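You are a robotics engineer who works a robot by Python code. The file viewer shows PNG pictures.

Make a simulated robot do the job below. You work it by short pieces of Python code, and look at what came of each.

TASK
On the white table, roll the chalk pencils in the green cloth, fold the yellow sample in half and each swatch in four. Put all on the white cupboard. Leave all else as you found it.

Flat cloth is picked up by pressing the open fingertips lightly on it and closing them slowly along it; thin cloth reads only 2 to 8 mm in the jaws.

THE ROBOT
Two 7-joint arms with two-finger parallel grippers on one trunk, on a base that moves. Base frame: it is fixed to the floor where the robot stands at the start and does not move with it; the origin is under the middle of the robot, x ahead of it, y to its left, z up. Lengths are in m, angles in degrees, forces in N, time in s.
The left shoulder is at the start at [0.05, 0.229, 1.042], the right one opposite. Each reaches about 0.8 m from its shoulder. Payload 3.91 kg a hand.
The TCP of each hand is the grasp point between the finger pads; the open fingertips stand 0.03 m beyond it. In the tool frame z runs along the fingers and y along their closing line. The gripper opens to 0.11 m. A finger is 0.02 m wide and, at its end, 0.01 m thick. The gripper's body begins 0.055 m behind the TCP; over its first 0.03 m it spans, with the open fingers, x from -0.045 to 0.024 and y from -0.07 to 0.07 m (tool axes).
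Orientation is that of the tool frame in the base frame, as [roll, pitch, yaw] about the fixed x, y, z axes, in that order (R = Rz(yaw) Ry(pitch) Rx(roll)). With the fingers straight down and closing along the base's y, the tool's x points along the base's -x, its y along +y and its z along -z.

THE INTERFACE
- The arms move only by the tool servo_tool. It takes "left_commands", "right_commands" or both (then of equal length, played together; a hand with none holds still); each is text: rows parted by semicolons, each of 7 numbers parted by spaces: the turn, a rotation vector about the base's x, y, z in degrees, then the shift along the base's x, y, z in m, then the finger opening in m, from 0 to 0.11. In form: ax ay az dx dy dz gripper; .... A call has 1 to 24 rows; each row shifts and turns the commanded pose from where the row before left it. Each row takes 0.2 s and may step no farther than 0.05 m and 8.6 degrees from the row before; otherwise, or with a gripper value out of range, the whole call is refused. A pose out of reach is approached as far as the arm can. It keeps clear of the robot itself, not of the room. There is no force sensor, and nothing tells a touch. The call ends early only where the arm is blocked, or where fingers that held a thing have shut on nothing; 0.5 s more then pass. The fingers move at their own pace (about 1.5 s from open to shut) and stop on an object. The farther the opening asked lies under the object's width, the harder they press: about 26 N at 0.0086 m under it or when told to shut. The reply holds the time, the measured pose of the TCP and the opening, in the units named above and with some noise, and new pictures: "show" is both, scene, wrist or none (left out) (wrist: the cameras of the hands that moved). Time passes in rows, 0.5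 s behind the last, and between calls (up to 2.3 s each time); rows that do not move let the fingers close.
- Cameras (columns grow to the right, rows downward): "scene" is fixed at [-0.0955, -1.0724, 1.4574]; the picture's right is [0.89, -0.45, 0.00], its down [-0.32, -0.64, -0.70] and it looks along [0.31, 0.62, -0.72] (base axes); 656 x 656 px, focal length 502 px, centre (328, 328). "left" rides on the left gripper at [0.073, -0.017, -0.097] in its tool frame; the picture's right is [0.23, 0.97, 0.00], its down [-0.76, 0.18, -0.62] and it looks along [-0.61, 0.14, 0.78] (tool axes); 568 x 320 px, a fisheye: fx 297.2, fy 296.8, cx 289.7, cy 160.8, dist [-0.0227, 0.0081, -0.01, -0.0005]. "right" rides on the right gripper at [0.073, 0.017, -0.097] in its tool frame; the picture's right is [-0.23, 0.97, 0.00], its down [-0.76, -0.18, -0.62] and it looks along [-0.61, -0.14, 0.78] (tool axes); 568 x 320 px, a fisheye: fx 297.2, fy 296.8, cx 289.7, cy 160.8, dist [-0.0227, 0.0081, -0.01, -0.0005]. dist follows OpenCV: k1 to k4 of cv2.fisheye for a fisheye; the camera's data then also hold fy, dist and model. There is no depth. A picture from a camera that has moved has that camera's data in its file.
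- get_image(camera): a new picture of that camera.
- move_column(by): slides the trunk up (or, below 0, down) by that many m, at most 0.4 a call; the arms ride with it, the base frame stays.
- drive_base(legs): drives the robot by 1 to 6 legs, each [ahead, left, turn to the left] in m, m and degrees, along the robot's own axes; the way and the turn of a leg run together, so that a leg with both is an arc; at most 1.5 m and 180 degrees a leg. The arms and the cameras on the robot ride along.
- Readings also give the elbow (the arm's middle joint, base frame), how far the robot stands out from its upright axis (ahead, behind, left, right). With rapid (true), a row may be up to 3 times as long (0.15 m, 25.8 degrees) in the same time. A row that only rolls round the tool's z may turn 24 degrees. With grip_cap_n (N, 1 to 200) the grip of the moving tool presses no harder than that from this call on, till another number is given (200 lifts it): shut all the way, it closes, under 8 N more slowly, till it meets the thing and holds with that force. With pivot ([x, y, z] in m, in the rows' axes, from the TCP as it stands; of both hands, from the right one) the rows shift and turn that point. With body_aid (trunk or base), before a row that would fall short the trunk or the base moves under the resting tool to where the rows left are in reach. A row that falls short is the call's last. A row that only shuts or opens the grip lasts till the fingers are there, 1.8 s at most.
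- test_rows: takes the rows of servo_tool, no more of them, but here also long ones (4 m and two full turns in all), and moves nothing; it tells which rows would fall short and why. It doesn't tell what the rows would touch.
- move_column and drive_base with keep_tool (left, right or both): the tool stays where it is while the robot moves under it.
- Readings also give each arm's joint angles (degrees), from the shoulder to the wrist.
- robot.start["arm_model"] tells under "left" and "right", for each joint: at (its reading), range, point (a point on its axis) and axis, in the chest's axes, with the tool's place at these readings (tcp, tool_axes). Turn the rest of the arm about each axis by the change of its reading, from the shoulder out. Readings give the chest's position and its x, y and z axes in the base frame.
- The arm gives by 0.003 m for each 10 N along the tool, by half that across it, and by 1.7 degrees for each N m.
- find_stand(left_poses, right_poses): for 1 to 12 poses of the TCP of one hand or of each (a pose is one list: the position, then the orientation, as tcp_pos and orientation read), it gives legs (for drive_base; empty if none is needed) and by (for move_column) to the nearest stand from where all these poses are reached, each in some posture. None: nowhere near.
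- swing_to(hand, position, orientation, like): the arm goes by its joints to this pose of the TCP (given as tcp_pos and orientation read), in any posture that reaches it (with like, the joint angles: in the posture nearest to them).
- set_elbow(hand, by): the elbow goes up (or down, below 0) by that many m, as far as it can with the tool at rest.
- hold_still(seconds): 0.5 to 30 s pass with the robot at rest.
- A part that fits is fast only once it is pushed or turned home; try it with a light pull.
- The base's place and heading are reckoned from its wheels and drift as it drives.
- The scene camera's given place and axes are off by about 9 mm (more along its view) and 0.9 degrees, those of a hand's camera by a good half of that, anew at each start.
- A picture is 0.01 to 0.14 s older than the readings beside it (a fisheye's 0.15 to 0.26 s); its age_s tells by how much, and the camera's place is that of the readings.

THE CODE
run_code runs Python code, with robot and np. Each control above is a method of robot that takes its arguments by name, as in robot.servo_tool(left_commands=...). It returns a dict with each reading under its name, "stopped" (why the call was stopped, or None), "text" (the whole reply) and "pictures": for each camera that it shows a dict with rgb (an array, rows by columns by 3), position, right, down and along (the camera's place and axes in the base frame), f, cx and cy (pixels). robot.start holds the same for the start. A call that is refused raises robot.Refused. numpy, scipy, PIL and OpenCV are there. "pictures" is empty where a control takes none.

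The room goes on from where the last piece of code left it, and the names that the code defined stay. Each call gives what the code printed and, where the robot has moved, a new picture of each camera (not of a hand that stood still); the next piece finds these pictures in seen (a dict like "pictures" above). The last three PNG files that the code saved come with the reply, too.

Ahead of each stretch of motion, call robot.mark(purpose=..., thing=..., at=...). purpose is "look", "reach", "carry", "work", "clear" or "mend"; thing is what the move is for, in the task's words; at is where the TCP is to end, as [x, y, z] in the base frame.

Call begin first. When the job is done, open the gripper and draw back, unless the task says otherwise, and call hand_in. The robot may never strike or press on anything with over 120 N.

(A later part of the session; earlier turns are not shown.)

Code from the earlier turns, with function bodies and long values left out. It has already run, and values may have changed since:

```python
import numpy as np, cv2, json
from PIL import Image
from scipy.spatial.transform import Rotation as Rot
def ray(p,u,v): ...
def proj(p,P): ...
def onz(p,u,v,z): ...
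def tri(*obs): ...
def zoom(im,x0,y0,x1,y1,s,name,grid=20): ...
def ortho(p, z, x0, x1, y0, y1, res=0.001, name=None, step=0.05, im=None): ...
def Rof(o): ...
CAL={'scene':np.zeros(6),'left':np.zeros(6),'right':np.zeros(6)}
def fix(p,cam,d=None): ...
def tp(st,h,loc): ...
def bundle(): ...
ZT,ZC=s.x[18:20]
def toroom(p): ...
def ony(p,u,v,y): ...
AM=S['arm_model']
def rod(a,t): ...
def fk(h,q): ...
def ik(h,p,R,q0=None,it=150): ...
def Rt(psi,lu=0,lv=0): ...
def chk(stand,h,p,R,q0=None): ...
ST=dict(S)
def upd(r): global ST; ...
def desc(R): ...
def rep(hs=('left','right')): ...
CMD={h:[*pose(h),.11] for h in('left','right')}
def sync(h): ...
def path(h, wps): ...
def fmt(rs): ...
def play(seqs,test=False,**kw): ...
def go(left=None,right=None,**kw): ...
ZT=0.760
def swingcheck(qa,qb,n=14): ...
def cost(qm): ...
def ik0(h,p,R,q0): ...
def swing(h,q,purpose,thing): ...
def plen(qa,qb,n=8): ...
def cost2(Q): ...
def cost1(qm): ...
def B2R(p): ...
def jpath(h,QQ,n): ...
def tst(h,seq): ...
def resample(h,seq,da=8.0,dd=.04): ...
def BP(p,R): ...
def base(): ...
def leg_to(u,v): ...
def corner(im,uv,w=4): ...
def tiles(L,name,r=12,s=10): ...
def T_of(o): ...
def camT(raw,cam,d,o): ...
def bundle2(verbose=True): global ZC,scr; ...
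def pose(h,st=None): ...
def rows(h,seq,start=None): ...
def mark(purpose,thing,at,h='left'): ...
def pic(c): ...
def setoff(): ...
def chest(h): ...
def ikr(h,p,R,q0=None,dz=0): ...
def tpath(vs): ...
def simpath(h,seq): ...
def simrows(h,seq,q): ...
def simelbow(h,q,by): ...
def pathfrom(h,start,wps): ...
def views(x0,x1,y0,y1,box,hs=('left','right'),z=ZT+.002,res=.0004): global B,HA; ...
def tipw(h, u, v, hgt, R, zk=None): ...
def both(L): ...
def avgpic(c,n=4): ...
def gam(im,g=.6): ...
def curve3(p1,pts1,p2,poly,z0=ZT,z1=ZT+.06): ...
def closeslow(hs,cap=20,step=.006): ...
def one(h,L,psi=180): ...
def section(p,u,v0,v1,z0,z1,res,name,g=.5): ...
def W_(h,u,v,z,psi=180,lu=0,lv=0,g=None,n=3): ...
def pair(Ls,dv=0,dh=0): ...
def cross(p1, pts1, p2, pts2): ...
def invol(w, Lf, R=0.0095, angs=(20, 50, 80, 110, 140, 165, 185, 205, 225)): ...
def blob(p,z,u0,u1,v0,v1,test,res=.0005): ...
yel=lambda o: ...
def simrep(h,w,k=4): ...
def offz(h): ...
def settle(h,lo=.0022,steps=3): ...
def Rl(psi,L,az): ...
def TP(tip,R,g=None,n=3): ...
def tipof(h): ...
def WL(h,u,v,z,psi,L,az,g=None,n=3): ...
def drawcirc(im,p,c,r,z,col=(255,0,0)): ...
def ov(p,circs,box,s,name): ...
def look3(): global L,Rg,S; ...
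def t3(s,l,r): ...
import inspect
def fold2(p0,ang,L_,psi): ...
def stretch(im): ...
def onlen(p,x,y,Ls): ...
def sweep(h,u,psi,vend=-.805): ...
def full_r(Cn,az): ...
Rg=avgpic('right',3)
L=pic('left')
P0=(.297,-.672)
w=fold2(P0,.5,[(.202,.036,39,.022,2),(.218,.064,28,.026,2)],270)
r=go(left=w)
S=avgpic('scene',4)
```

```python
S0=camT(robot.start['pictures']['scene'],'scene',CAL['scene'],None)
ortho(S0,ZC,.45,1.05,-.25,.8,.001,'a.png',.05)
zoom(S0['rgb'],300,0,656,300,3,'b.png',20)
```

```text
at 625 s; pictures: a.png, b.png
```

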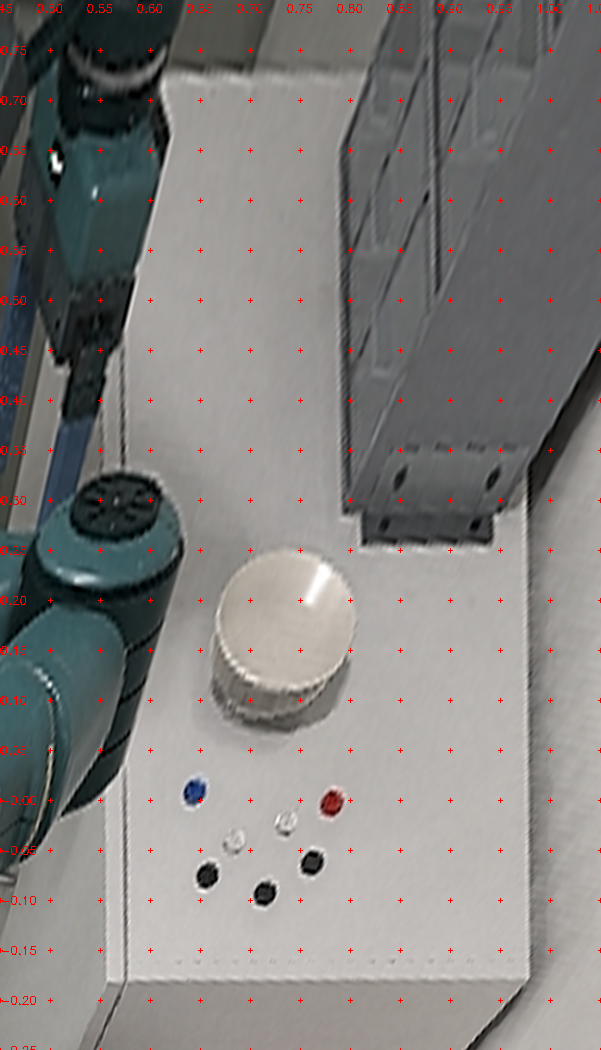

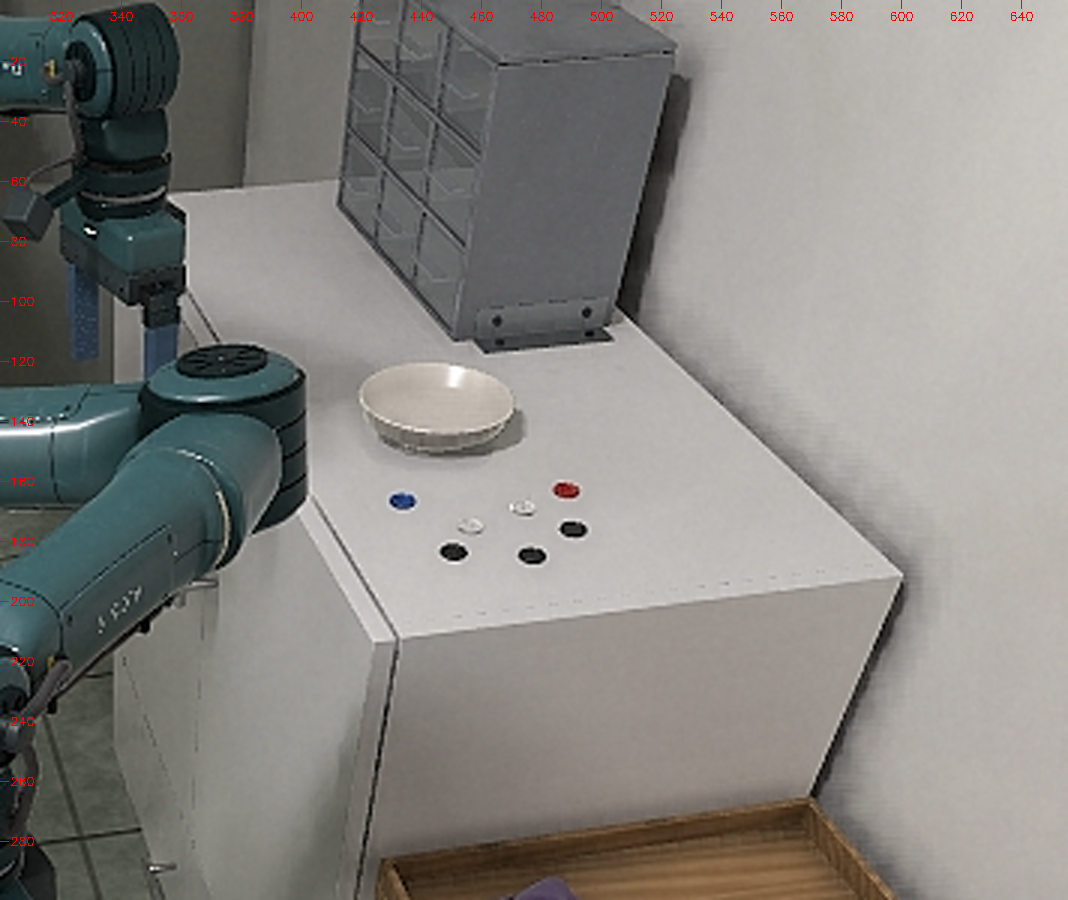

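```python
HC=ZC-ZT
def chain(h,ws,k=4):
    simrep(h,ws,k)
stroke=[W_('left',.49,-.665,.055,228,14,0,.026,6),W_('left',.468,-.663,.028,187,2,0,.026,5),W_('left',.470,-.663,.014,180,0,0,.026,2),W_('left',.504,-.663,.009,180,0,0,.026,4),W_('left',.505,-.663,.0002,180,0,0,.026,3)]
slide=[W_('left',.53,-.592,0,180,0,0,None,5)]
grasp=[W_('left',.53,-.59,.035,180,0,5,.035,2),W_('left',.51,-.53,.04,180,0,35,.05,5),TP((.485,-.515,.767),Rt(180,0,65),.05,5),TP((.485,-.561,.7665),Rt(180,0,65),.05,3)]
carry=[TP((.52,-.55,.86),Rl(185,45,95),None,4),TP((.72,-.50,.97),Rl(230,30,140),None,7),TP((.86,-.25,1.01),Rl(290,25,200),None,8),TP((.885,.0,1.01),Rl(340,28,250),None,8),TP((.885,.19,.99),Rl(360,32,270),None,5),TP((.885,.135,.87),Rl(360,45,270),None,5)]
simrep('left',stroke+slide+grasp+carry,3)
```

```text
left [  88.   54. -107.  112.  -75.   58.   25.] 0.0 [ 0.79 -0.44  1.11]
left [  90.   49. -108.  114.  -83.   61.   16.] 0.0 [ 0.78 -0.47  1.12]
left [  91.   43. -110.  117.  -91.   63.    5.] 0.0 [ 0.76 -0.5   1.12]
left [  91.   35. -112.  116.  -97.   66.  -10.] 0.0 [ 0.73 -0.53  1.12]
left [  90.   31. -116.  115. -101.   67.  -21.] 0.0 [ 0.72 -0.55  1.12]
left [  91.   35. -117.  115. -101.   66.  -25.] 0.0 [ 0.74 -0.53  1.12]
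left [  90.   36. -118.  114. -102.   65.  -26.] 0.0 [ 0.74 -0.53  1.11]
left [  90.   40. -119.  119. -105.   65.  -25.] 0.0 [ 0.75 -0.51  1.12]
left [  91.   47. -123.  128. -111.   65.  -22.] 0.0 [ 0.77 -0.48  1.12]
left [  94.   54. -123.  140. -124.   67.  -13.] 0.0 [ 0.79 -0.44  1.13]
left [  82.   64. -134.  144. -164.   74.    3.] 0.1163 [ 0.8  -0.38  1.09]
left [  91.  -16. -147.  144. -164.  112.   91.] 0.1921 [ 0.5  -0.64  1.11]
left [  72.  -23. -147.  144. -164.  115.   98.] 0.27 [ 0.45 -0.62  1.02]
left [  82.  -23. -147.  144. -164.  115.   98.] 0.2332 [ 0.46 -0.63  1.07]
left [ 103.   -3. -147.  144. -164.  107.   81.] 0.173 [ 0.57 -0.62  1.18]
left [  63.  147. -105.  144. -158.   46.  -29.] 0.4225 [ 0.61 -0.06  1.23]
left [  60.  120.  -61.  144. -118.   66.   -9.] 0.1914 [ 0.73 -0.13  1.2 ]
left [  61.  119.  -53.  144. -103.   77.   -8.] 0.0666 [ 0.73 -0.13  1.2 ]
left [ 65. 136. -59. 144. -96.  77. -10.] 0.0054 [ 0.66 -0.08  1.22]
left [ 73. 147. -67. 135. -95.  83. -13.] 0.0004 [ 0.61 -0.04  1.2 ]
left [  96.  147.  -72.  126. -109.  106.  -14.] 0.0028 [ 0.6  -0.03  1.1 ]
left [ 107.  147.  -72.  115. -123.  115.  -17.] 0.0159 [ 0.6  -0.04  1.06]
left [ 108.  147.  -70.   99. -133.  115.  -18.] 0.0211 [ 0.6  -0.04  1.05]
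left [ 107.  146.  -64.   72. -147.  105.  -31.] 0.0 [ 0.61 -0.04  1.06]
left [ 108.  144.  -67.   61. -153.   97.  -26.] 0.0 [ 0.62 -0.05  1.06]
left [ 121.  147.  -85.   76. -164.   94.  -13.] 0.0503 [ 0.61 -0.07  1.  ]
left [ 120.  147.  -90.   78. -164.   93.   -8.] 0.0627 [ 0.61 -0.06  1.  ]
at 625 s; pictures: none, as the robot has not moved
```

```python
print(AM['left']['range'])
c,C=chest('left');q=np.array(ST['left_joint angles']);t,Rc,pts,axs=fk('left',q)
print([np.round(C@p+c,3) for p in pts],C@t+c)
def feas(h,tip,R,seeds,dz=0):
    c,C=chest(h);c=c+np.array([0,0,dz]);p=np.array(tip)-.03*R[:,2];best=None
    for s in seeds:
        q,e,m,pts=ik(h,C.T@(p-c),C.T@R,s,80)
        if e<1e-3 and(best is None or m>best[1]): best=(np.round(q),round(m),np.round(C@pts[3]+c,2))
    return best
seeds=[[90,60,-115,125,-110,65,-20],[60,60,-140,125,-150,80,60],[60,90,-90,125,-150,60,-60]]
for u in(.55,.62,.68):
    for az in(90,65):
        for Ln in(50,65):
            print(u,az,Ln,feas('left',(u,-.561,.7665),Rl(az+90,Ln,az),seeds))
```

```text
[[-66.0, 170.0], [-23.0, 147.0], [-147.0, 147.0], [2.0, 144.0], [-164.0, 164.0], [-115.0, 115.0], [-172.0, 172.0]]
[array([ 0.439, -0.345,  1.124]), array([ 0.5  , -0.326,  1.124]), array([ 0.589, -0.354,  1.122]), array([ 0.79 , -0.438,  1.11 ]), array([ 0.746, -0.52 ,  1.08 ]), array([ 0.62 , -0.67 ,  1.022]), array([ 0.594, -0.67 ,  0.973])] [ 0.5313 -0.6697  0.8536]
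0.55 90 50 None
0.55 90 65 None
0.55 65 50 None
0.55 65 65 (array([  72.,   80., -147.,  128.,  -87.,  -38., -136.]), 0, array([ 0.81, -0.29,  1.09]))
0.62 90 50 None
0.62 90 65 None
0.62 65 50 None
0.62 65 65 (array([  19.,   90.,  -86.,  120., -115.,  -30., -106.]), 24, array([ 0.8 , -0.24,  1.11]))
0.68 90 50 None
0.68 90 65 None
0.68 65 50 (array([ -16.,  101.,  -45.,  120., -119.,  -17.,  -90.]), 24, array([ 0.8 , -0.26,  1.16]))
0.68 65 65 (array([  13.,   93.,  -77.,  111., -130.,  -34.,  -86.]), 33, array([ 0.8 , -0.24,  1.12]))
at 625 s; pictures: none, as the robot has not moved
```

```python
rep()
def laydown(h,u,v,az,psi,surf=HC):
    # held edge ends at (u,v); hand leans toward az, packet lies the other way
    c,s=np.cos(np.radians(az)),np.sin(np.radians(az))
    return [WL(h,u-d*c,v-d*s,surf+z,psi,l,az,None,n) for d,z,l,n in[(.075,.125,18,5),(.062,.092,22,2),(.036,.058,28,3),(.012,.032,32,2),(0,.019,33,2)]]
pk=[W_('left',.498,-.668,.03,270,2.5,0,.044,4),W_('left',.498,-.668,0,270,2.5,0,.044,3)]
for vv in(-.10,.045):
    cw=[W_('left',.47,-.668,.06,270,5,0,None,3),W_('left',.50,-.64,.16,280,5,0,None,4),W_('left',.70,-.50,.23,335,0,0,None,8),W_('left',.85,-.29,.24,400,-8,0,None,9)]
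    ld=laydown('left',.86,vv,180,450);ld[0]=ld[0][:3]+(9,)
    print(vv);simrep('left',pk+cw+ld,4)
```

```text
left [ 0.5312 -0.6696  0.8542] [-89.8  27.8  -0. ] w 0.0266 q [87.5, 55.0, -106.4, 111.2, -73.2, 57.2, 29.8] elbow [ 0.8  -0.45  1.11] off cmd [2.1 0.4 1.5]
right [ 0.1347 -0.7388  0.9022] [179.8  -0.   -3.7] w 0.0236 q [93.0, 66.5, -100.5, 128.9, 89.7, -83.9, -10.3] elbow [-0.15 -0.69  1.13] off cmd [-0.3 -1.7 -1.2]
-0.1
left [  90.   52. -109.  113.  -80.   58.   38.] 0.0 [ 0.78 -0.45  1.12]
left [  92.   37. -116.  115.  -99.   64.   62.] 0.0 [ 0.74 -0.52  1.12]
left [  93.   35. -114.  116.  -96.   65.   63.] 0.0 [ 0.74 -0.53  1.13]
left [ 105.   43. -107.  124.  -82.   74.   68.] 0.0 [ 0.76 -0.49  1.18]
left [ 115.   61. -106.  132.  -75.   84.   82.] 0.0 [ 0.8  -0.39  1.19]
left [ 124.   89. -105.  134.  -75.  103.   87.] 0.0 [ 0.8  -0.26  1.13]
left [117. 110. -89. 132. -82. 115.  92.] 0.0003 [ 0.76 -0.16  1.08]
left [107. 127. -77. 126. -89. 115.  94.] 0.0 [ 0.7  -0.09  1.08]
left [107. 138. -74. 115. -98. 113.  95.] 0.0 [ 0.65 -0.06  1.06]
left [ 109.  145.  -72.  101. -106.  107.   94.] 0.0 [ 0.62 -0.05  1.05]
left [ 122.  147.  -73.  100. -120.  106.  100.] 0.0066 [ 0.61 -0.07  1.  ]
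left [ 165.  147.  -67.  114. -157.  115.   69.] 0.0727 [ 0.66 -0.2   0.88]
left [ 170.  147.  -63.  125. -159.  115.   58.] 0.166 [ 0.66 -0.22  0.88]
left [ 170.  147.  -63.  125. -159.  115.   58.] 0.166 [ 0.66 -0.22  0.88]
0.045
left [  90.   52. -109.  113.  -80.   58.   38.] 0.0 [ 0.78 -0.45  1.12]
left [  92.   37. -116.  115.  -99.   64.   62.] 0.0 [ 0.74 -0.52  1.12]
left [  93.   35. -114.  116.  -96.   65.   63.] 0.0 [ 0.74 -0.53  1.13]
left [ 105.   43. -107.  124.  -82.   74.   68.] 0.0 [ 0.76 -0.49  1.18]
left [ 115.   61. -106.  132.  -75.   84.   82.] 0.0 [ 0.8  -0.39  1.19]
left [ 124.   89. -105.  134.  -75.  103.   87.] 0.0 [ 0.8  -0.26  1.13]
left [119. 110. -91. 132. -82. 115.  93.] 0.0004 [ 0.76 -0.17  1.08]
left [108. 126. -77. 126. -89. 115.  96.] 0.0 [ 0.7  -0.09  1.08]
left [107. 141. -72. 114. -99. 113.  90.] 0.0 [ 0.63 -0.05  1.06]
left [ 108.  147.  -65.   83. -111.  107.   73.] 0.0 [ 0.6  -0.04  1.05]
left [ 115.  147.  -62.   73. -121.  100.   75.] 0.0015 [ 0.61 -0.05  1.03]
left [ 147.  147.  -48.   86. -151.  109.   55.] 0.0001 [ 0.63 -0.13  0.92]
left [ 163.  147.  -39.   93. -163.  110.   37.] 0.0 [ 0.64 -0.19  0.89]
left [ 163.  147.  -39.   93. -163.  110.   37.] 0.0 [ 0.64 -0.19  0.89]
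at 625 s; pictures: none, as the robot has not moved
```

```python
RNG=np.array(AM['left']['range'])
def summ(h,w,q0=None):
    Sx=simrows(h,path(h,w),np.array(ST[h+'_joint angles']) if q0 is None else q0)
    Q=np.array([s[0] for s in Sx]);E=np.array([s[1] for s in Sx]);El=np.array([s[2] for s in Sx])
    R_=np.array(AM[h]['range']);mg=np.minimum(Q-R_[:,0],R_[:,1]-Q).min(0)
    print('  err',E.max().round(4),'margins',np.round(mg),'elbow zmin',El[:,2].min().round(2),'last',np.round(Q[-1]),np.round(El[-1],2))
def laydown(h,u,v,az,psi,surf=HC,Ls=(0,8,16,22,25)):
    c,s=np.cos(np.radians(az)),np.sin(np.radians(az))
    return [WL(h,u-d*c,v-d*s,surf+z,psi,l,az,None,n) for (d,z,n),l in zip([(.075,.125,5),(.062,.092,2),(.036,.058,3),(.012,.032,2),(0,.017,2)],Ls)]
for nm,u,v,az,psi,Ls in[('near270',.885,-.145,270,180,(0,8,16,22,25)),('mid270',.885,0,270,180,(0,8,16,22,25)),('mid270f',.885,0,270,360,(0,8,16,22,25)),('near90',.885,-.065,90,360,(0,8,16,22,25)),('mid90',.885,.08,90,360,(0,5,10,13,15)),('near180',.85,-.10,180,450,(0,0,4,8,10)),('mid180',.85,.045,180,450,(0,0,4,8,10))]:
    dp=psi-280
    cw=[W_('left',.47,-.668,.06,270,5,0,None,3),W_('left',.50,-.64,.16,280,5,0,None,4),W_('left',.70,-.50,.215,280+dp*.33,2,0,None,8),W_('left',.86,-.29,.225,280+dp*.7,0,0,None,9)]
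    ld=laydown('left',u,v,az,psi,Ls=Ls);ld[0]=ld[0][:3]+(9,)
    print(nm);summ('left',pk+cw+ld)
```

```text
near270
  err 0.0 margins [49.  0. 30. 10. 45.  0.  3.] elbow zmin 1.07 last [ 102.  139. -102.  106. -119.  105. -141.] [ 0.65 -0.06  1.08]
mid270
  err 0.1365 margins [48.  0. 30. 10. 62.  0.  0.] elbow zmin 1.08 last [  66.  143. -108.   92.  -95.   66. -156.] [ 0.63 -0.06  1.22]
mid270f
  err 0.0313 margins [ 32.   0.  30.  10.   0.   0. 100.] elbow zmin 0.94 last [ 138.  147.  -83.   92. -164.  115.  -13.] [ 0.63 -0.11  0.94]
near90
  err 0.0071 margins [ 44.   0.  30.  10.  56.   0. 100.] elbow zmin 0.98 last [ 126.  147.  -73.   69. -108.  115.   -8.] [ 0.62 -0.08  0.98]
mid90
  err 0.0001 margins [ 46.   0.  30.  10.  61.   0. 100.] elbow zmin 1.07 last [ 103.  135.  -77.   26. -102.  100.  -37.] [ 0.66 -0.06  1.08]
near180
  err 0.1505 margins [31.  0. 30. 10. 33.  0. 67.] elbow zmin 0.94 last [ 139.  147.  -77.  112. -131.  115.   93.] [ 0.63 -0.11  0.94]
mid180
  err 0.0349 margins [26.  0. 30. 10.  8.  0. 79.] elbow zmin 0.93 last [ 144.  147.  -54.   82. -156.  115.   55.] [ 0.63 -0.12  0.93]
at 625 s; pictures: none, as the robot has not moved
```

```python
print({k:v for k,v in ST.items() if 'left_' not in k and 'right_' not in k and k not in('pictures','text')})
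chest0=chest
def withstand(dz=0,dth=0,du=0,dv=0):
    def f(h):
        c,C=chest0(h);b=np.array([.271,-.343,0]);Rz_=Rot.from_euler('z',dth,degrees=True).as_matrix()
        return Rz_@(c-b)+b+np.array([du,dv,dz]),Rz_@C
    return f
for dz,dth in[(.07,0),(0,20),(.05,20),(.05,30)]:
    chest=withstand(dz,dth);print('---',dz,dth)
    for nm,u,v,az,psi,Ls in[('near270',.885,-.145,270,180,(0,8,16,22,25)),('mid90',.885,.08,90,360,(0,5,10,13,15)),('near180',.85,-.10,180,450,(0,4,10,16,20)),('mid180',.85,.045,180,450,(0,4,10,16,20))]:
        dp=psi-280
        cw=[W_('left',.47,-.668,.06,270,5,0,None,3),W_('left',.50,-.64,.16,280,5,0,None,4),W_('left',.70,-.50,.215,280+dp*.33,2,0,None,8),W_('left',.86,-.29,.225,280+dp*.7,0,0,None,9)]
        ld=laydown('left',u,v,az,psi,Ls=Ls);ld[0]=ld[0][:3]+(9,)
        print(nm,end='');summ('left',pk+cw+ld)
chest=chest0
```

```text
{'stopped': None, 'clock': 624.8, 'trunk travel left (down, up)': [-0.343, 0.16], 'robot x, y, heading': [0.1754, -0.418, -88.1], 'stands out': [0.5, 0.3, 0.54, 0.57], 'chest position': [0.1708, -0.42, 1.1231], 'chest axes': [[0.0298, -0.9996, 0.0], [0.9996, 0.0298, 0.0], [0.0, 0.0, 1.0]], 'arm_model': {'left': {'at': [100.25, 1.51, -78.74, 82.24, -81.23, 102.95, -97.05], 'range': [[-66.0, 170.0], [-23.0, 147.0], [-147.0, 147.0], [2.0, 144.0], [-164.0, 164.0], [-115.0, 115.0], [-172.0, 172.0]], 'point': [[0.05, 0.1646, 0.0], [0.05, 0.229, 0.0], [0.1415, 0.2314, 0.0165], [0.3548, 0.2176, 0.0591], [0.3861, 0.1278, 0.0831], [0.4113, -0.0696, 0.1278], [0.4114, -0.0693, 0.0728]], 'axis': [[0.0, -1.0, 0.0], [-0.178, 0.0, 0.984], [-0.9837, -0.0263, -0.1779], [0.1796, -0.1953, -0.9642], [-0.1235, 0.9679, -0.219], [0.9919, 0.1268, 0.001], [-0.0003, -0.0053, 1.0]], 'slides': [False, False, False, False, False, False, False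], 'tcp': [0.4114, -0.0686, -0.0622], 'tool_axes': [[-1.0, -0.0041, -0.0003], [-0.0041, 1.0, 0.0053], [0.0003, 0.0053, -1.0]]}, 'right': {'at': [97.41, 32.66, 78.77, 114.29, 80.97, 93.98, 32.38], 'range': [[-66.0, 170.0], [-23.0, 147.0], [-147.0, 147.0], [2.0, 144.0], [-164.0, 164.0], [-115.0, 115.0], [-172.0, 172.0]], 'point': [[0.05, -0.1646, 0.0], [0.05, -0.229, 0.0], [0.1276, -0.2792, 0.0101], [0.2978, -0.4128, 0.0361], [0.2274, -0.4804, 0.0458], [0.0551, -0.5886, 0.0599], [0.0549, -0.5883, 0.0049]], 'axis': [[0.0, -1.0, 0.0], [0.1289, 0.0, -0.9917], [0.8348, -0.5397, 0.1085], [0.0222, -0.164, -0.9862], [-0.8448, -0.5306, 0.0692], [0.5315, -0.847, -0.0063], [-0.0032, 0.0055, -1.0]], 'slides': [False, False, False, False, False, False, False], 'tcp': [0.0544, -0.5876, -0.1301], 'tool_axes': [[-1.0, 0.0048, 0.0032], [0.0048, 1.0, 0.0054], [-0.0032, 0.0055, -1.0]]}}, "right joints allow a turn about the tool's z of": [180.0, -160.0], "left joints allow a turn about the tool's z of": [200.0, -160.0]}
--- 0.07 0
near270  err 0.0199 margins [49.  0. 26.  8. 30.  3.  0.] elbow zmin 1.07 last [ 120.  143. -114.  102. -134.  105. -147.] [ 0.63 -0.07  1.07]
mid90  err 0.0123 margins [51.  0. 26.  5. 42.  0. 99.] elbow zmin 1.08 last [ 112.  128.  -71.    7. -117.   92.  -48.] [ 0.7  -0.09  1.14]
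near180  err 0.1088 margins [51.  0. 22.  8. 48.  6. 39.] elbow zmin 1.07 last [  53.  145. -125.  112.  -97.   11.  133.] [ 0.62 -0.08  1.33]
mid180  err 0.0671 margins [ 9.  0. 26.  8.  0.  5. 81.] elbow zmin 0.96 last [ 161.  147.  -47.   86. -164.  107.   40.] [ 0.64 -0.18  0.96]
--- 0 20
near270  err 0.0 margins [51. 27. 31. 25. 53.  0. 16.] elbow zmin 1.08 last [ 103.  105. -111.  104. -111.  103. -129.] [ 0.69 -0.02  1.1 ]
mid90  err 0.0002 margins [ 43.  21.  31.  25.  60.   0. 112.] elbow zmin 1.05 last [117. 125. -93.  55. -99. 101. -16.] [0.61 0.03 1.05]
near180  err 0.0004 margins [38.  3. 31. 23. 45.  0. 52.] elbow zmin 1.0 last [ 121.  144. -105.  121. -119.   89.  120.] [0.52 0.03 1.  ]
mid180  err 0.0251 margins [38.  0. 31. 25. 49.  0. 70.] elbow zmin 0.99 last [ 119.  147.  -93.  101. -114.   86.   92.] [0.5  0.04 1.  ]
--- 0.05 20
near270  err 0.0 margins [53. 24. 23. 24. 51.  7. 15.] elbow zmin 1.11 last [ 108.  104. -124.  101. -113.   95. -127.] [ 0.69 -0.02  1.15]
mid90  err 0.0 margins [ 44.  18.  28.  24.  54.   3. 110.] elbow zmin 1.07 last [ 126.  126. -100.   52. -105.   98.  -19.] [0.61 0.02 1.07]
near180  err 0.0 margins [44.  0. 28. 24. 38.  6. 54.] elbow zmin 1.03 last [ 124.  147. -114.  119. -126.   83.  118.] [0.5  0.02 1.03]
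mid180  err 0.0215 margins [42.  0. 28. 24. 43.  3. 70.] elbow zmin 1.02 last [ 107.  147. -105.   99. -107.   67.   96.] [0.48 0.05 1.1 ]
--- 0.05 30
near270  err 0.0 margins [56. 19. 26. 33. 59. 14. 21.] elbow zmin 1.12 last [ 100.   84. -121.   96. -105.   90. -123.] [ 0.71 -0.02  1.17]
mid90  err 0.0 margins [ 40.  19.  29.  33.  60.   9. 117.] elbow zmin 1.09 last [ 130.  115. -118.   56.  -94.   92.  -12.] [0.6  0.05 1.09]
near180  err 0.0 margins [42. 19. 23. 26. 41. 15. 42.] elbow zmin 1.08 last [ 121.  127. -124.  118. -123.   75.  130.] [0.53 0.07 1.08]
mid180  err 0.0 margins [40.  7. 26. 33. 44.  9. 69.] elbow zmin 1.03 last [ 128.  140. -111.  101. -120.   81.   96.] [0.48 0.06 1.03]
at 625 s; pictures: none, as the robot has not moved
```

```python
zoom(S0['rgb'],0,0,656,460,2,'a.png',40)
ortho(S0,0,-.9,1.1,-.7,1.9,.0025,'b.png',.2)
S=avgpic('scene',2);ortho(S,0,-.9,1.1,-.7,1.9,.0025,'c.png',.2)
```

```text
at 625 s; pictures: a.png, b.png, c.png
```

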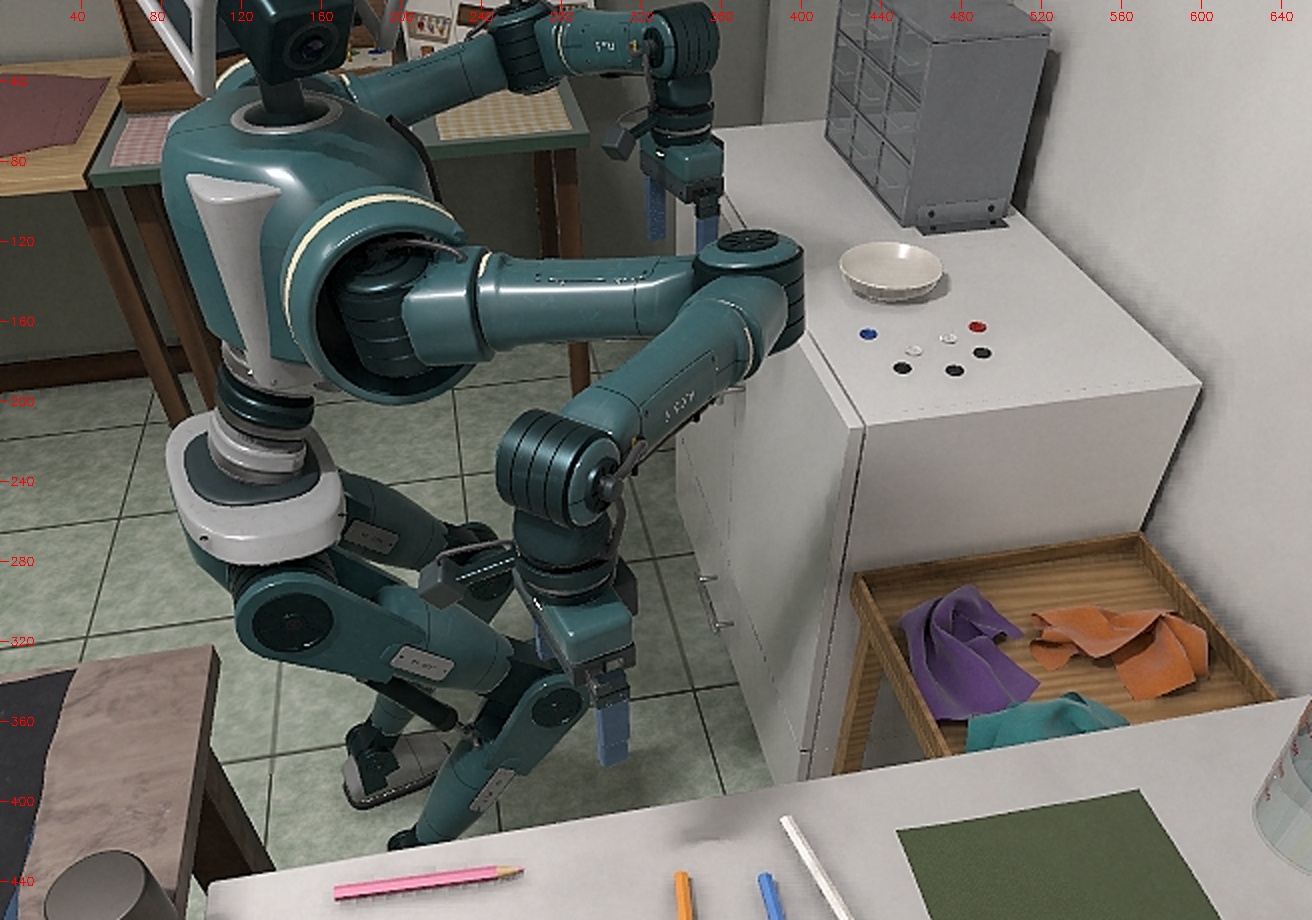

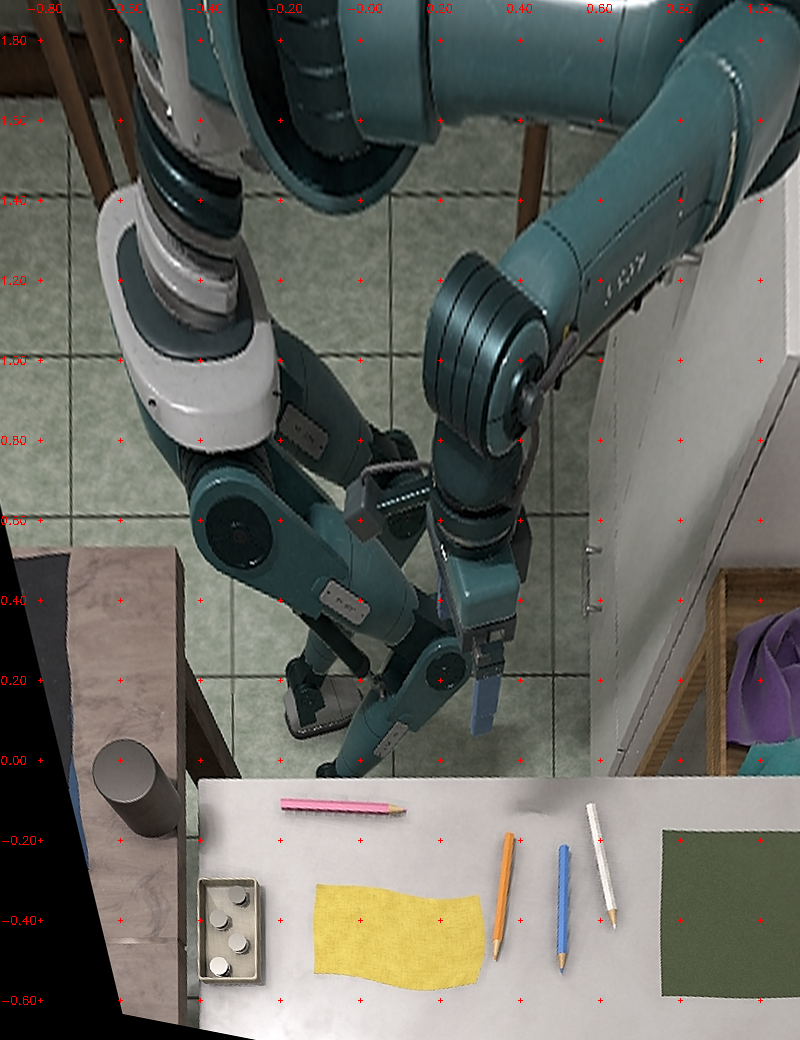

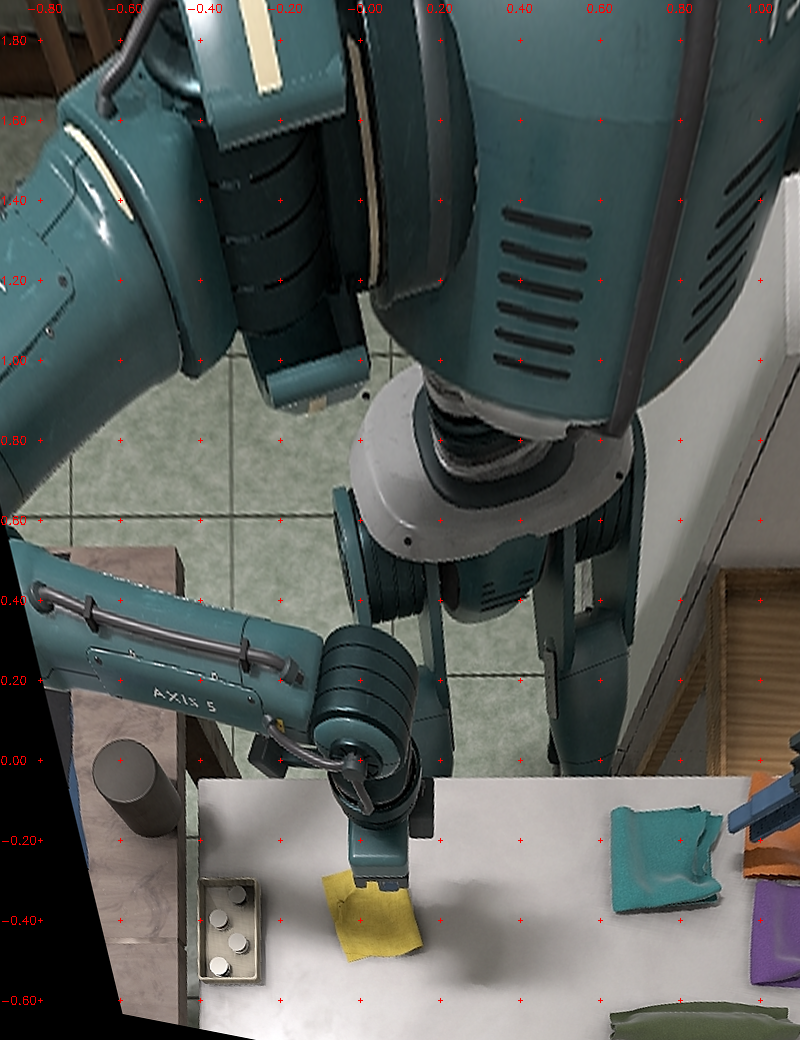

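```python
wl=[W_('left',.506,-.669,.055,270,14,0,.038,4),W_('left',.498,-.668,.034,270,2.5,0,.044,6)]
wr=[WL('right',.105,-.737,.08,145,2,235,.034,5),WL('right',.083,-.737,.034,107.5,2,197.5,.042,5)]
simrep('right',wr,3)
r=go(left=wl,right=wr,test=True)
if 'every row' in r['text']:
    mark('reach','teal swatch and yellow sample',(.498,-.668,.826))
    r=go(left=wl,right=wr)
    rep()
    look3()
    ortho(L,ZT+.004,.38,.57,-.75,-.59,.0002,'a.png',.01)
    ortho(Rg,ZT+.003,.01,.20,-.82,-.64,.0002,'b.png',.01)
    print(tipof('left'),tipof('right'))
```

```text
right [  93.   67. -101.  129.   89.  -83.   -4.] 0.0 [-0.16 -0.68  1.13]
right [  90.   72. -103.  130.   84.  -80.   14.] 0.0 [-0.17 -0.66  1.12]
right [  86.   75. -105.  130.   78.  -75.   33.] 0.0 [-0.19 -0.64  1.11]
right [  82.   76. -107.  129.   74.  -71.   55.] 0.0 [-0.19 -0.64  1.11]
right [  82.   76. -107.  129.   74.  -71.   55.] 0.0 [-0.19 -0.64  1.11]
every row is in reach
left [ 0.5009 -0.6675  0.8276] [-89.7   2.3   0.2] w 0.0448 q [94.2, 37.3, -116.0, 116.0, -96.6, 65.4, 61.9] elbow [ 0.75 -0.53  1.13] off cmd [1.6 0.5 1.4]
right [ 0.0818 -0.7387  0.8211] [107.5  -1.6  -0.8] w 0.0418 q [81.5, 76.2, -105.7, 128.2, 74.4, -71.4, 54.4] elbow [-0.18 -0.65  1.1 ] off cmd [-0.2 -1.4 -1.4]
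[ 0.4997 -0.6676  0.7976] [ 0.0826 -0.7383  0.7911]
at 627 s; pictures: scene, right, left, a.png, b.png
```

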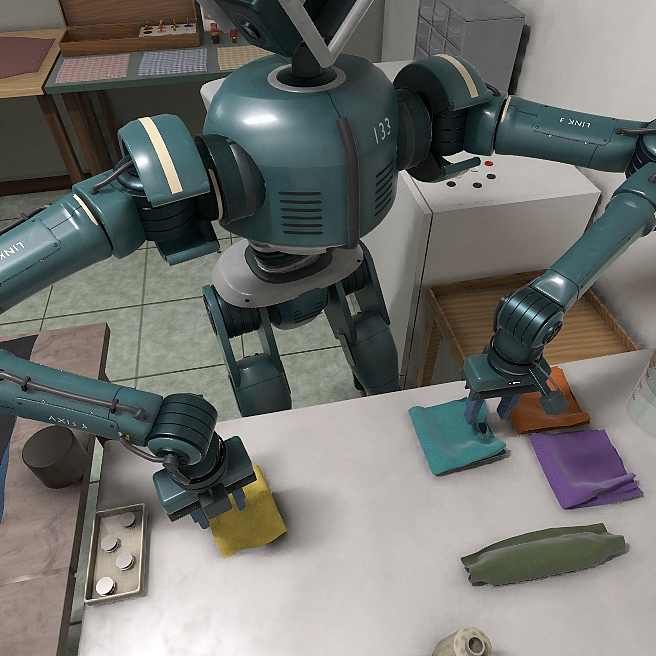

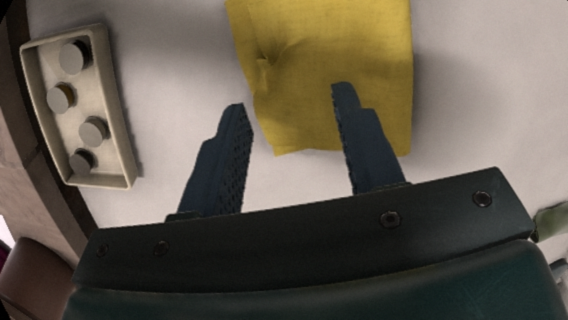

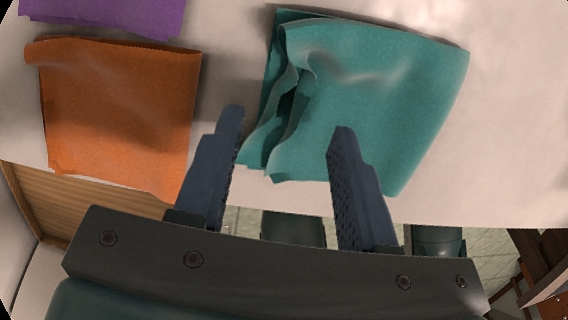

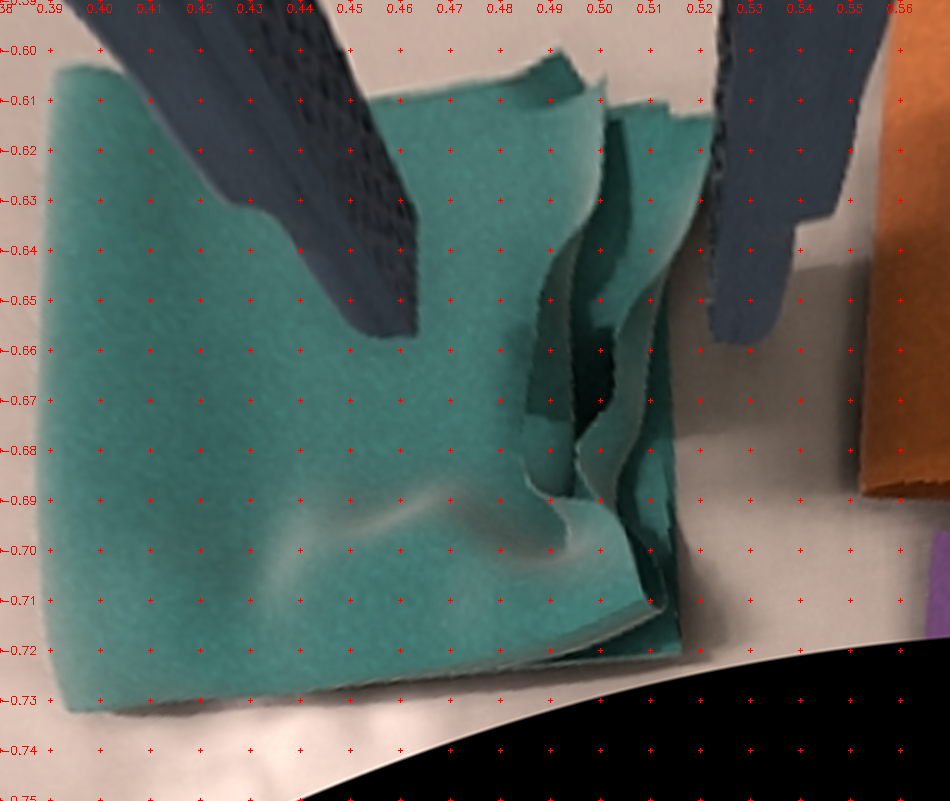

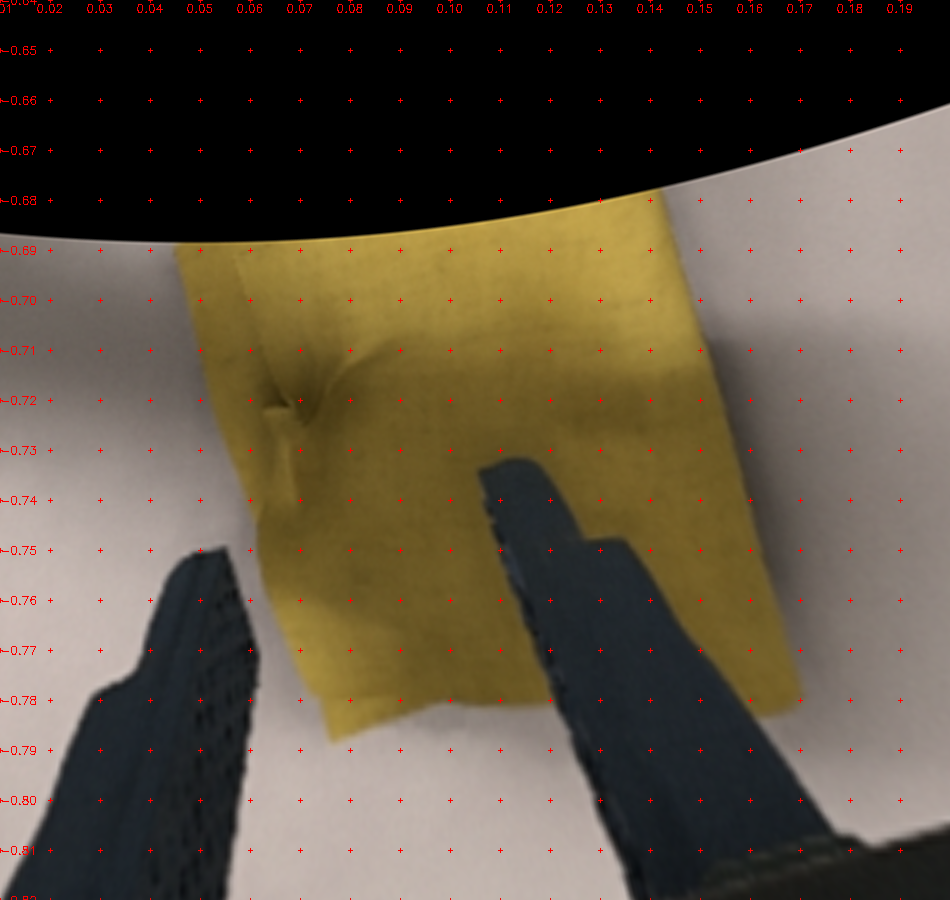

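```python
wl=[W_('left',.494,-.668,.012,270,2.5,0,.044,2),W_('left',.494,-.668,-.0008,270,2.5,0,.044,2)]
wr=[WL('right',.0765,-.7357,.014,107.5,2,197.5,.042,2),WL('right',.0765,-.7357,.0015,107.5,2,197.5,.042,2)]
mark('reach','teal swatch and yellow sample',(.495,-.668,.795))
r=go(left=wl,right=wr)
rep()
look3();Image.fromarray(np.vstack([cv2.resize(gam(p['rgb'],.7)[0:220,160:440],None,fx=3,fy=3,interpolation=cv2.INTER_CUBIC) for p in(L,Rg)])).save('a.png')
```

```text
left [ 0.4965 -0.6677  0.7949] [-89.6   2.2   0.3] w 0.0448 q [89.9, 35.3, -117.4, 113.3, -100.8, 62.8, 63.1] elbow [ 0.75 -0.54  1.11] off cmd [1.2 0.3 3.5]
right [ 0.0754 -0.7371  0.7916] [107.7  -1.6  -0.6] w 0.0418 q [77.5, 75.5, -107.5, 125.8, 70.2, -67.1, 54.2] elbow [-0.18 -0.65  1.1 ] off cmd [-0.1 -1.1  1.6]
at 629 s; pictures: scene, right, left, a.png
```

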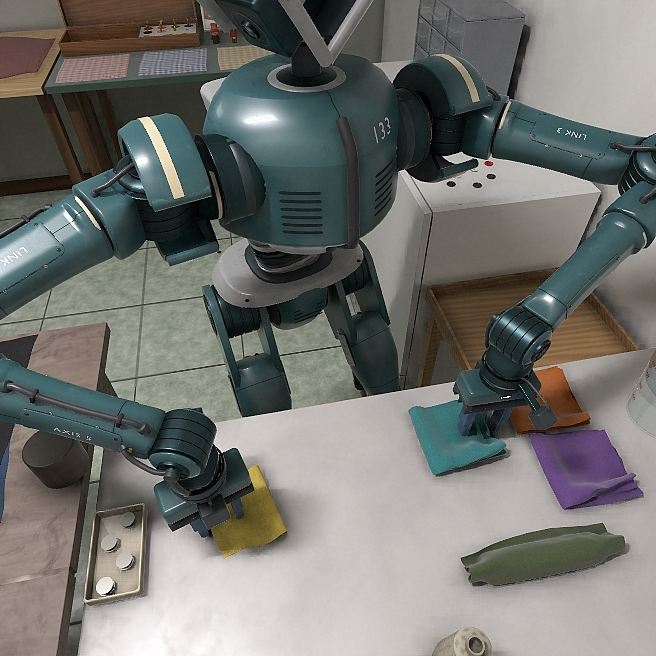

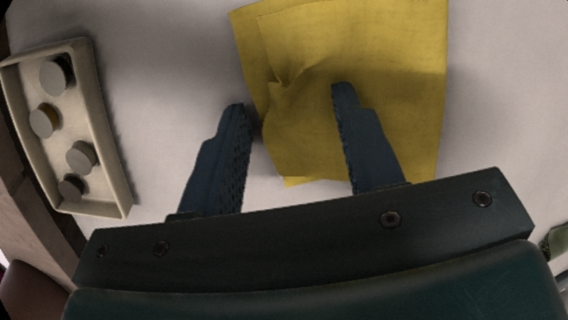

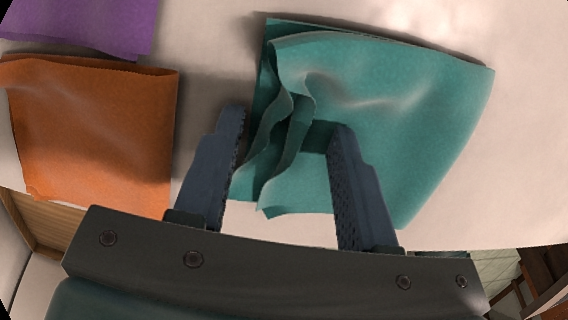

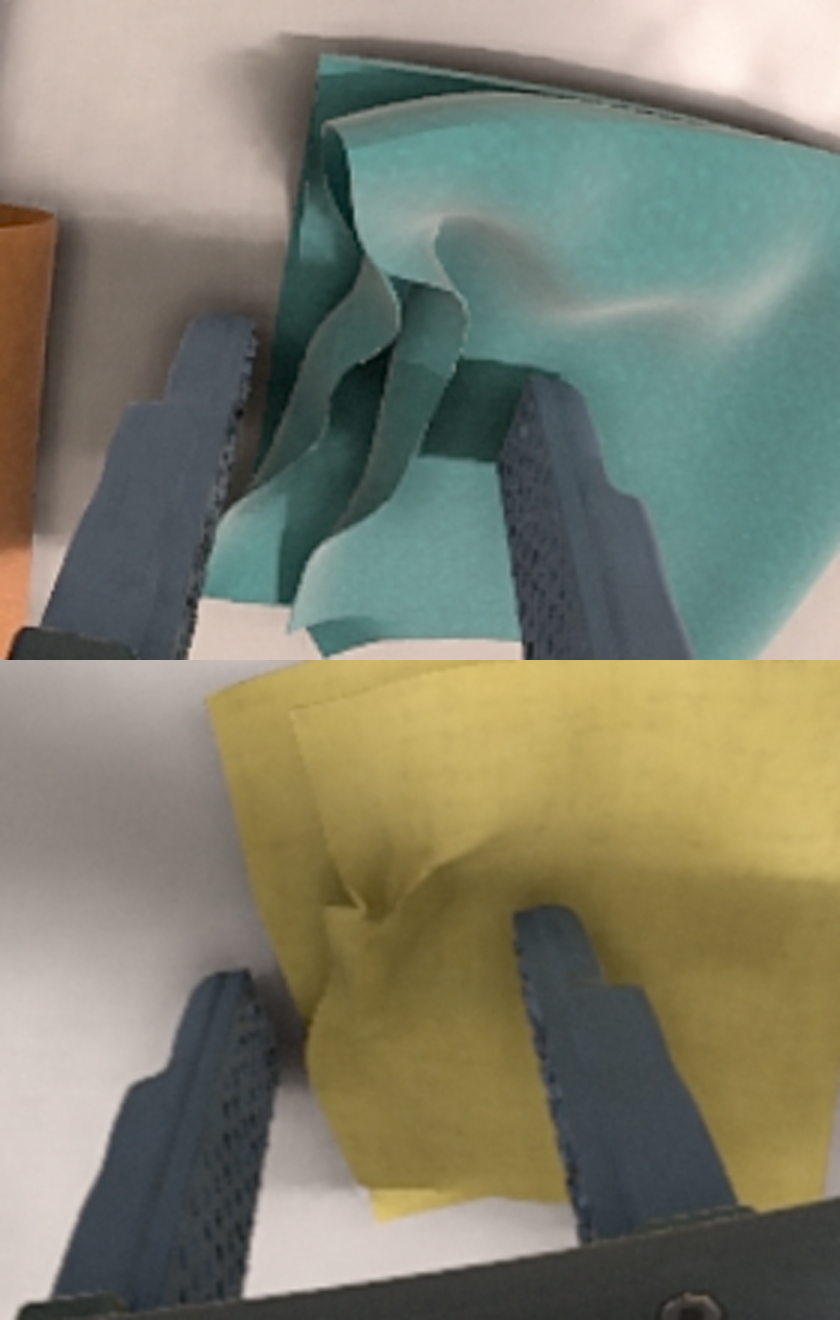

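```python
CMD['right'][0]=CMD['right'][0].copy()
gs=[.040,.036,.032,.028,.024,.020,.016,.012,0]
r=play({'left':[(CMD['left'][0],CMD['left'][1],g) for g in gs],'right':[(CMD['right'][0]+np.array([0,0,.0006]),CMD['right'][1],min(g,.038) if i else .039) for i,g in enumerate(gs)]},grip_cap_n=20)
rep()
look3();Image.fromarray(np.vstack([cv2.resize(gam(p['rgb'],.7)[0:220,160:500],None,fx=3,fy=3,interpolation=cv2.INTER_CUBIC) for p in(L,Rg)])).save('a.png')
```

```text
left [ 0.4968 -0.668   0.7953] [-89.8   2.4   0.2] w 0.0046 q [89.9, 35.5, -117.2, 113.2, -100.5, 62.9, 62.7] elbow [ 0.75 -0.54  1.11] off cmd [1.5 0.  3.9]
right [ 0.0752 -0.738   0.7921] [107.4  -1.8  -0.3] w 0.0027 q [77.3, 75.7, -107.2, 126.0, 69.9, -66.9, 54.4] elbow [-0.18 -0.65  1.1 ] off cmd [-0.3 -2.   1.5]
at 633 s; pictures: scene, right, left, a.png
```

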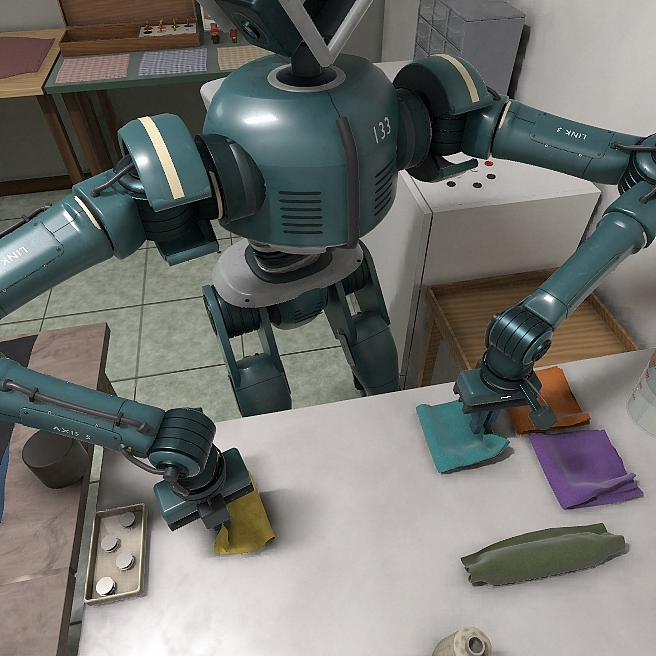

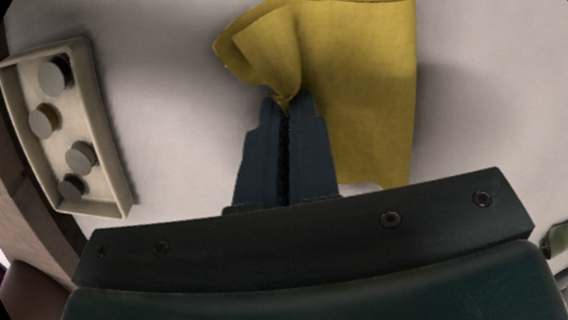

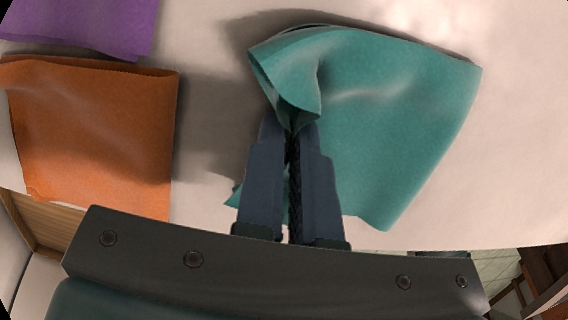

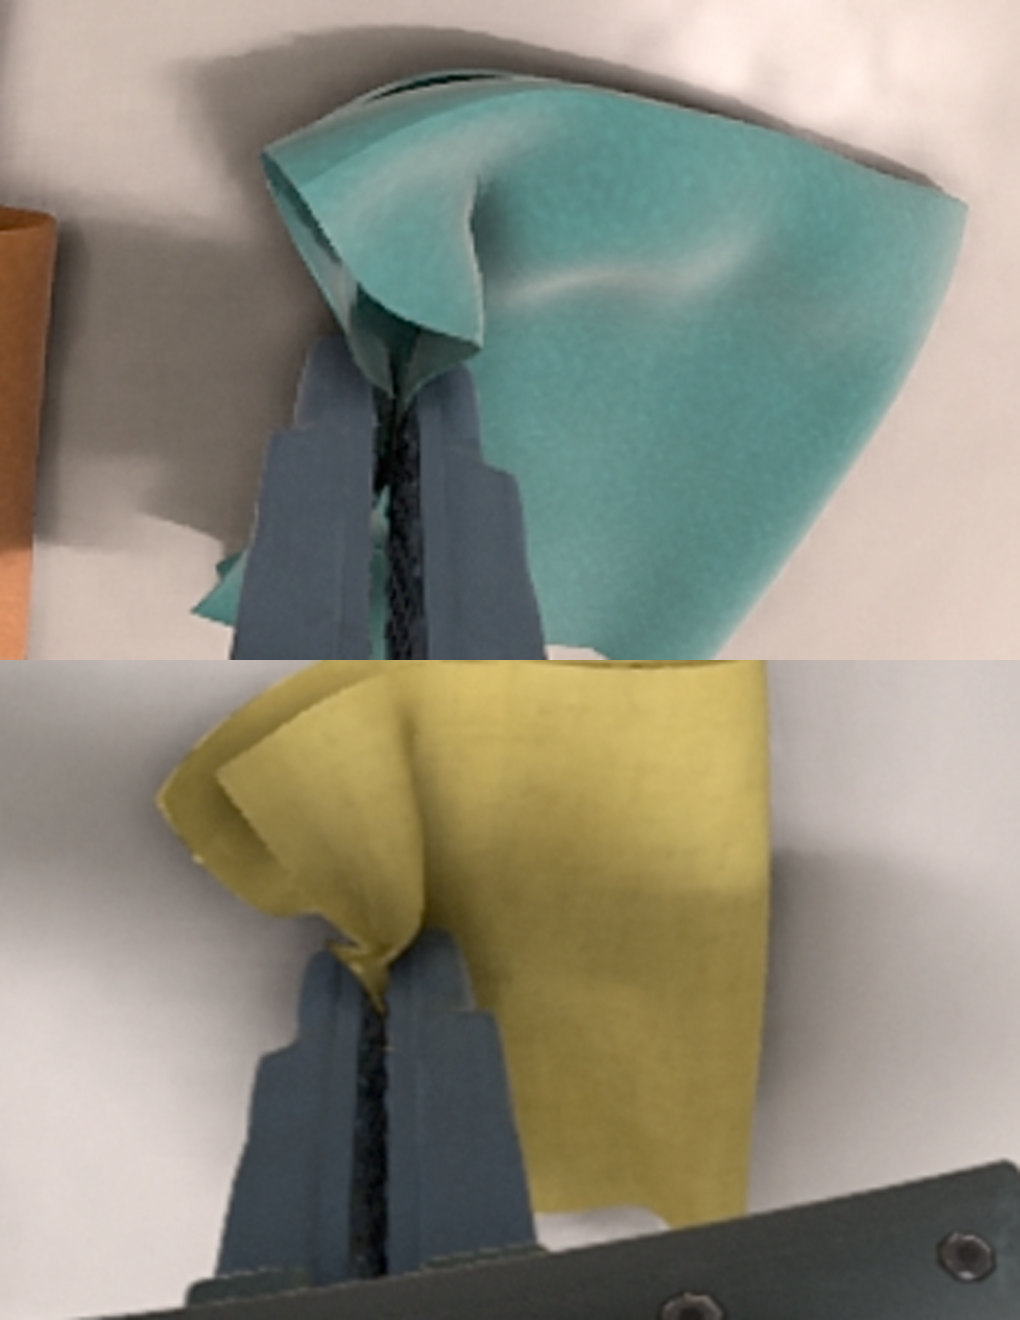

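```python
wl=[W_('left',.492,-.668,.02,270,2,0,None,2),W_('left',.478,-.668,.055,270,1,0,None,3)]
wr=[WL('right',.079,-.735,.022,107.5,2,197.5,None,2),WL('right',.092,-.731,.056,107.5,1,197.5,None,3)]
mark('carry','teal swatch and yellow sample',(.478,-.668,.85))
r=go(left=wl,right=wr)
rep()
S=avgpic('scene',2);zoom(S['rgb'],380,370,540,500,6,'a.png',10);zoom(S['rgb'],160,440,320,580,6,'b.png',10)
```

```text
left [ 0.4798 -0.668   0.8487] [-89.8   0.8   0. ] w 0.0042 q [95.4, 34.0, -112.9, 117.1, -94.8, 69.5, 65.7] elbow [ 0.74 -0.54  1.14] off cmd [1.2 0.  1.5]
right [ 0.0909 -0.732   0.8437] [107.4  -1.   -0.5] w 0.0027 q [82.2, 75.8, -102.1, 131.3, 76.1, -75.9, 57.3] elbow [-0.18 -0.65  1.11] off cmd [-0.6 -0.9 -0.8]
at 635 s; pictures: scene, right, left, a.png, b.png
```

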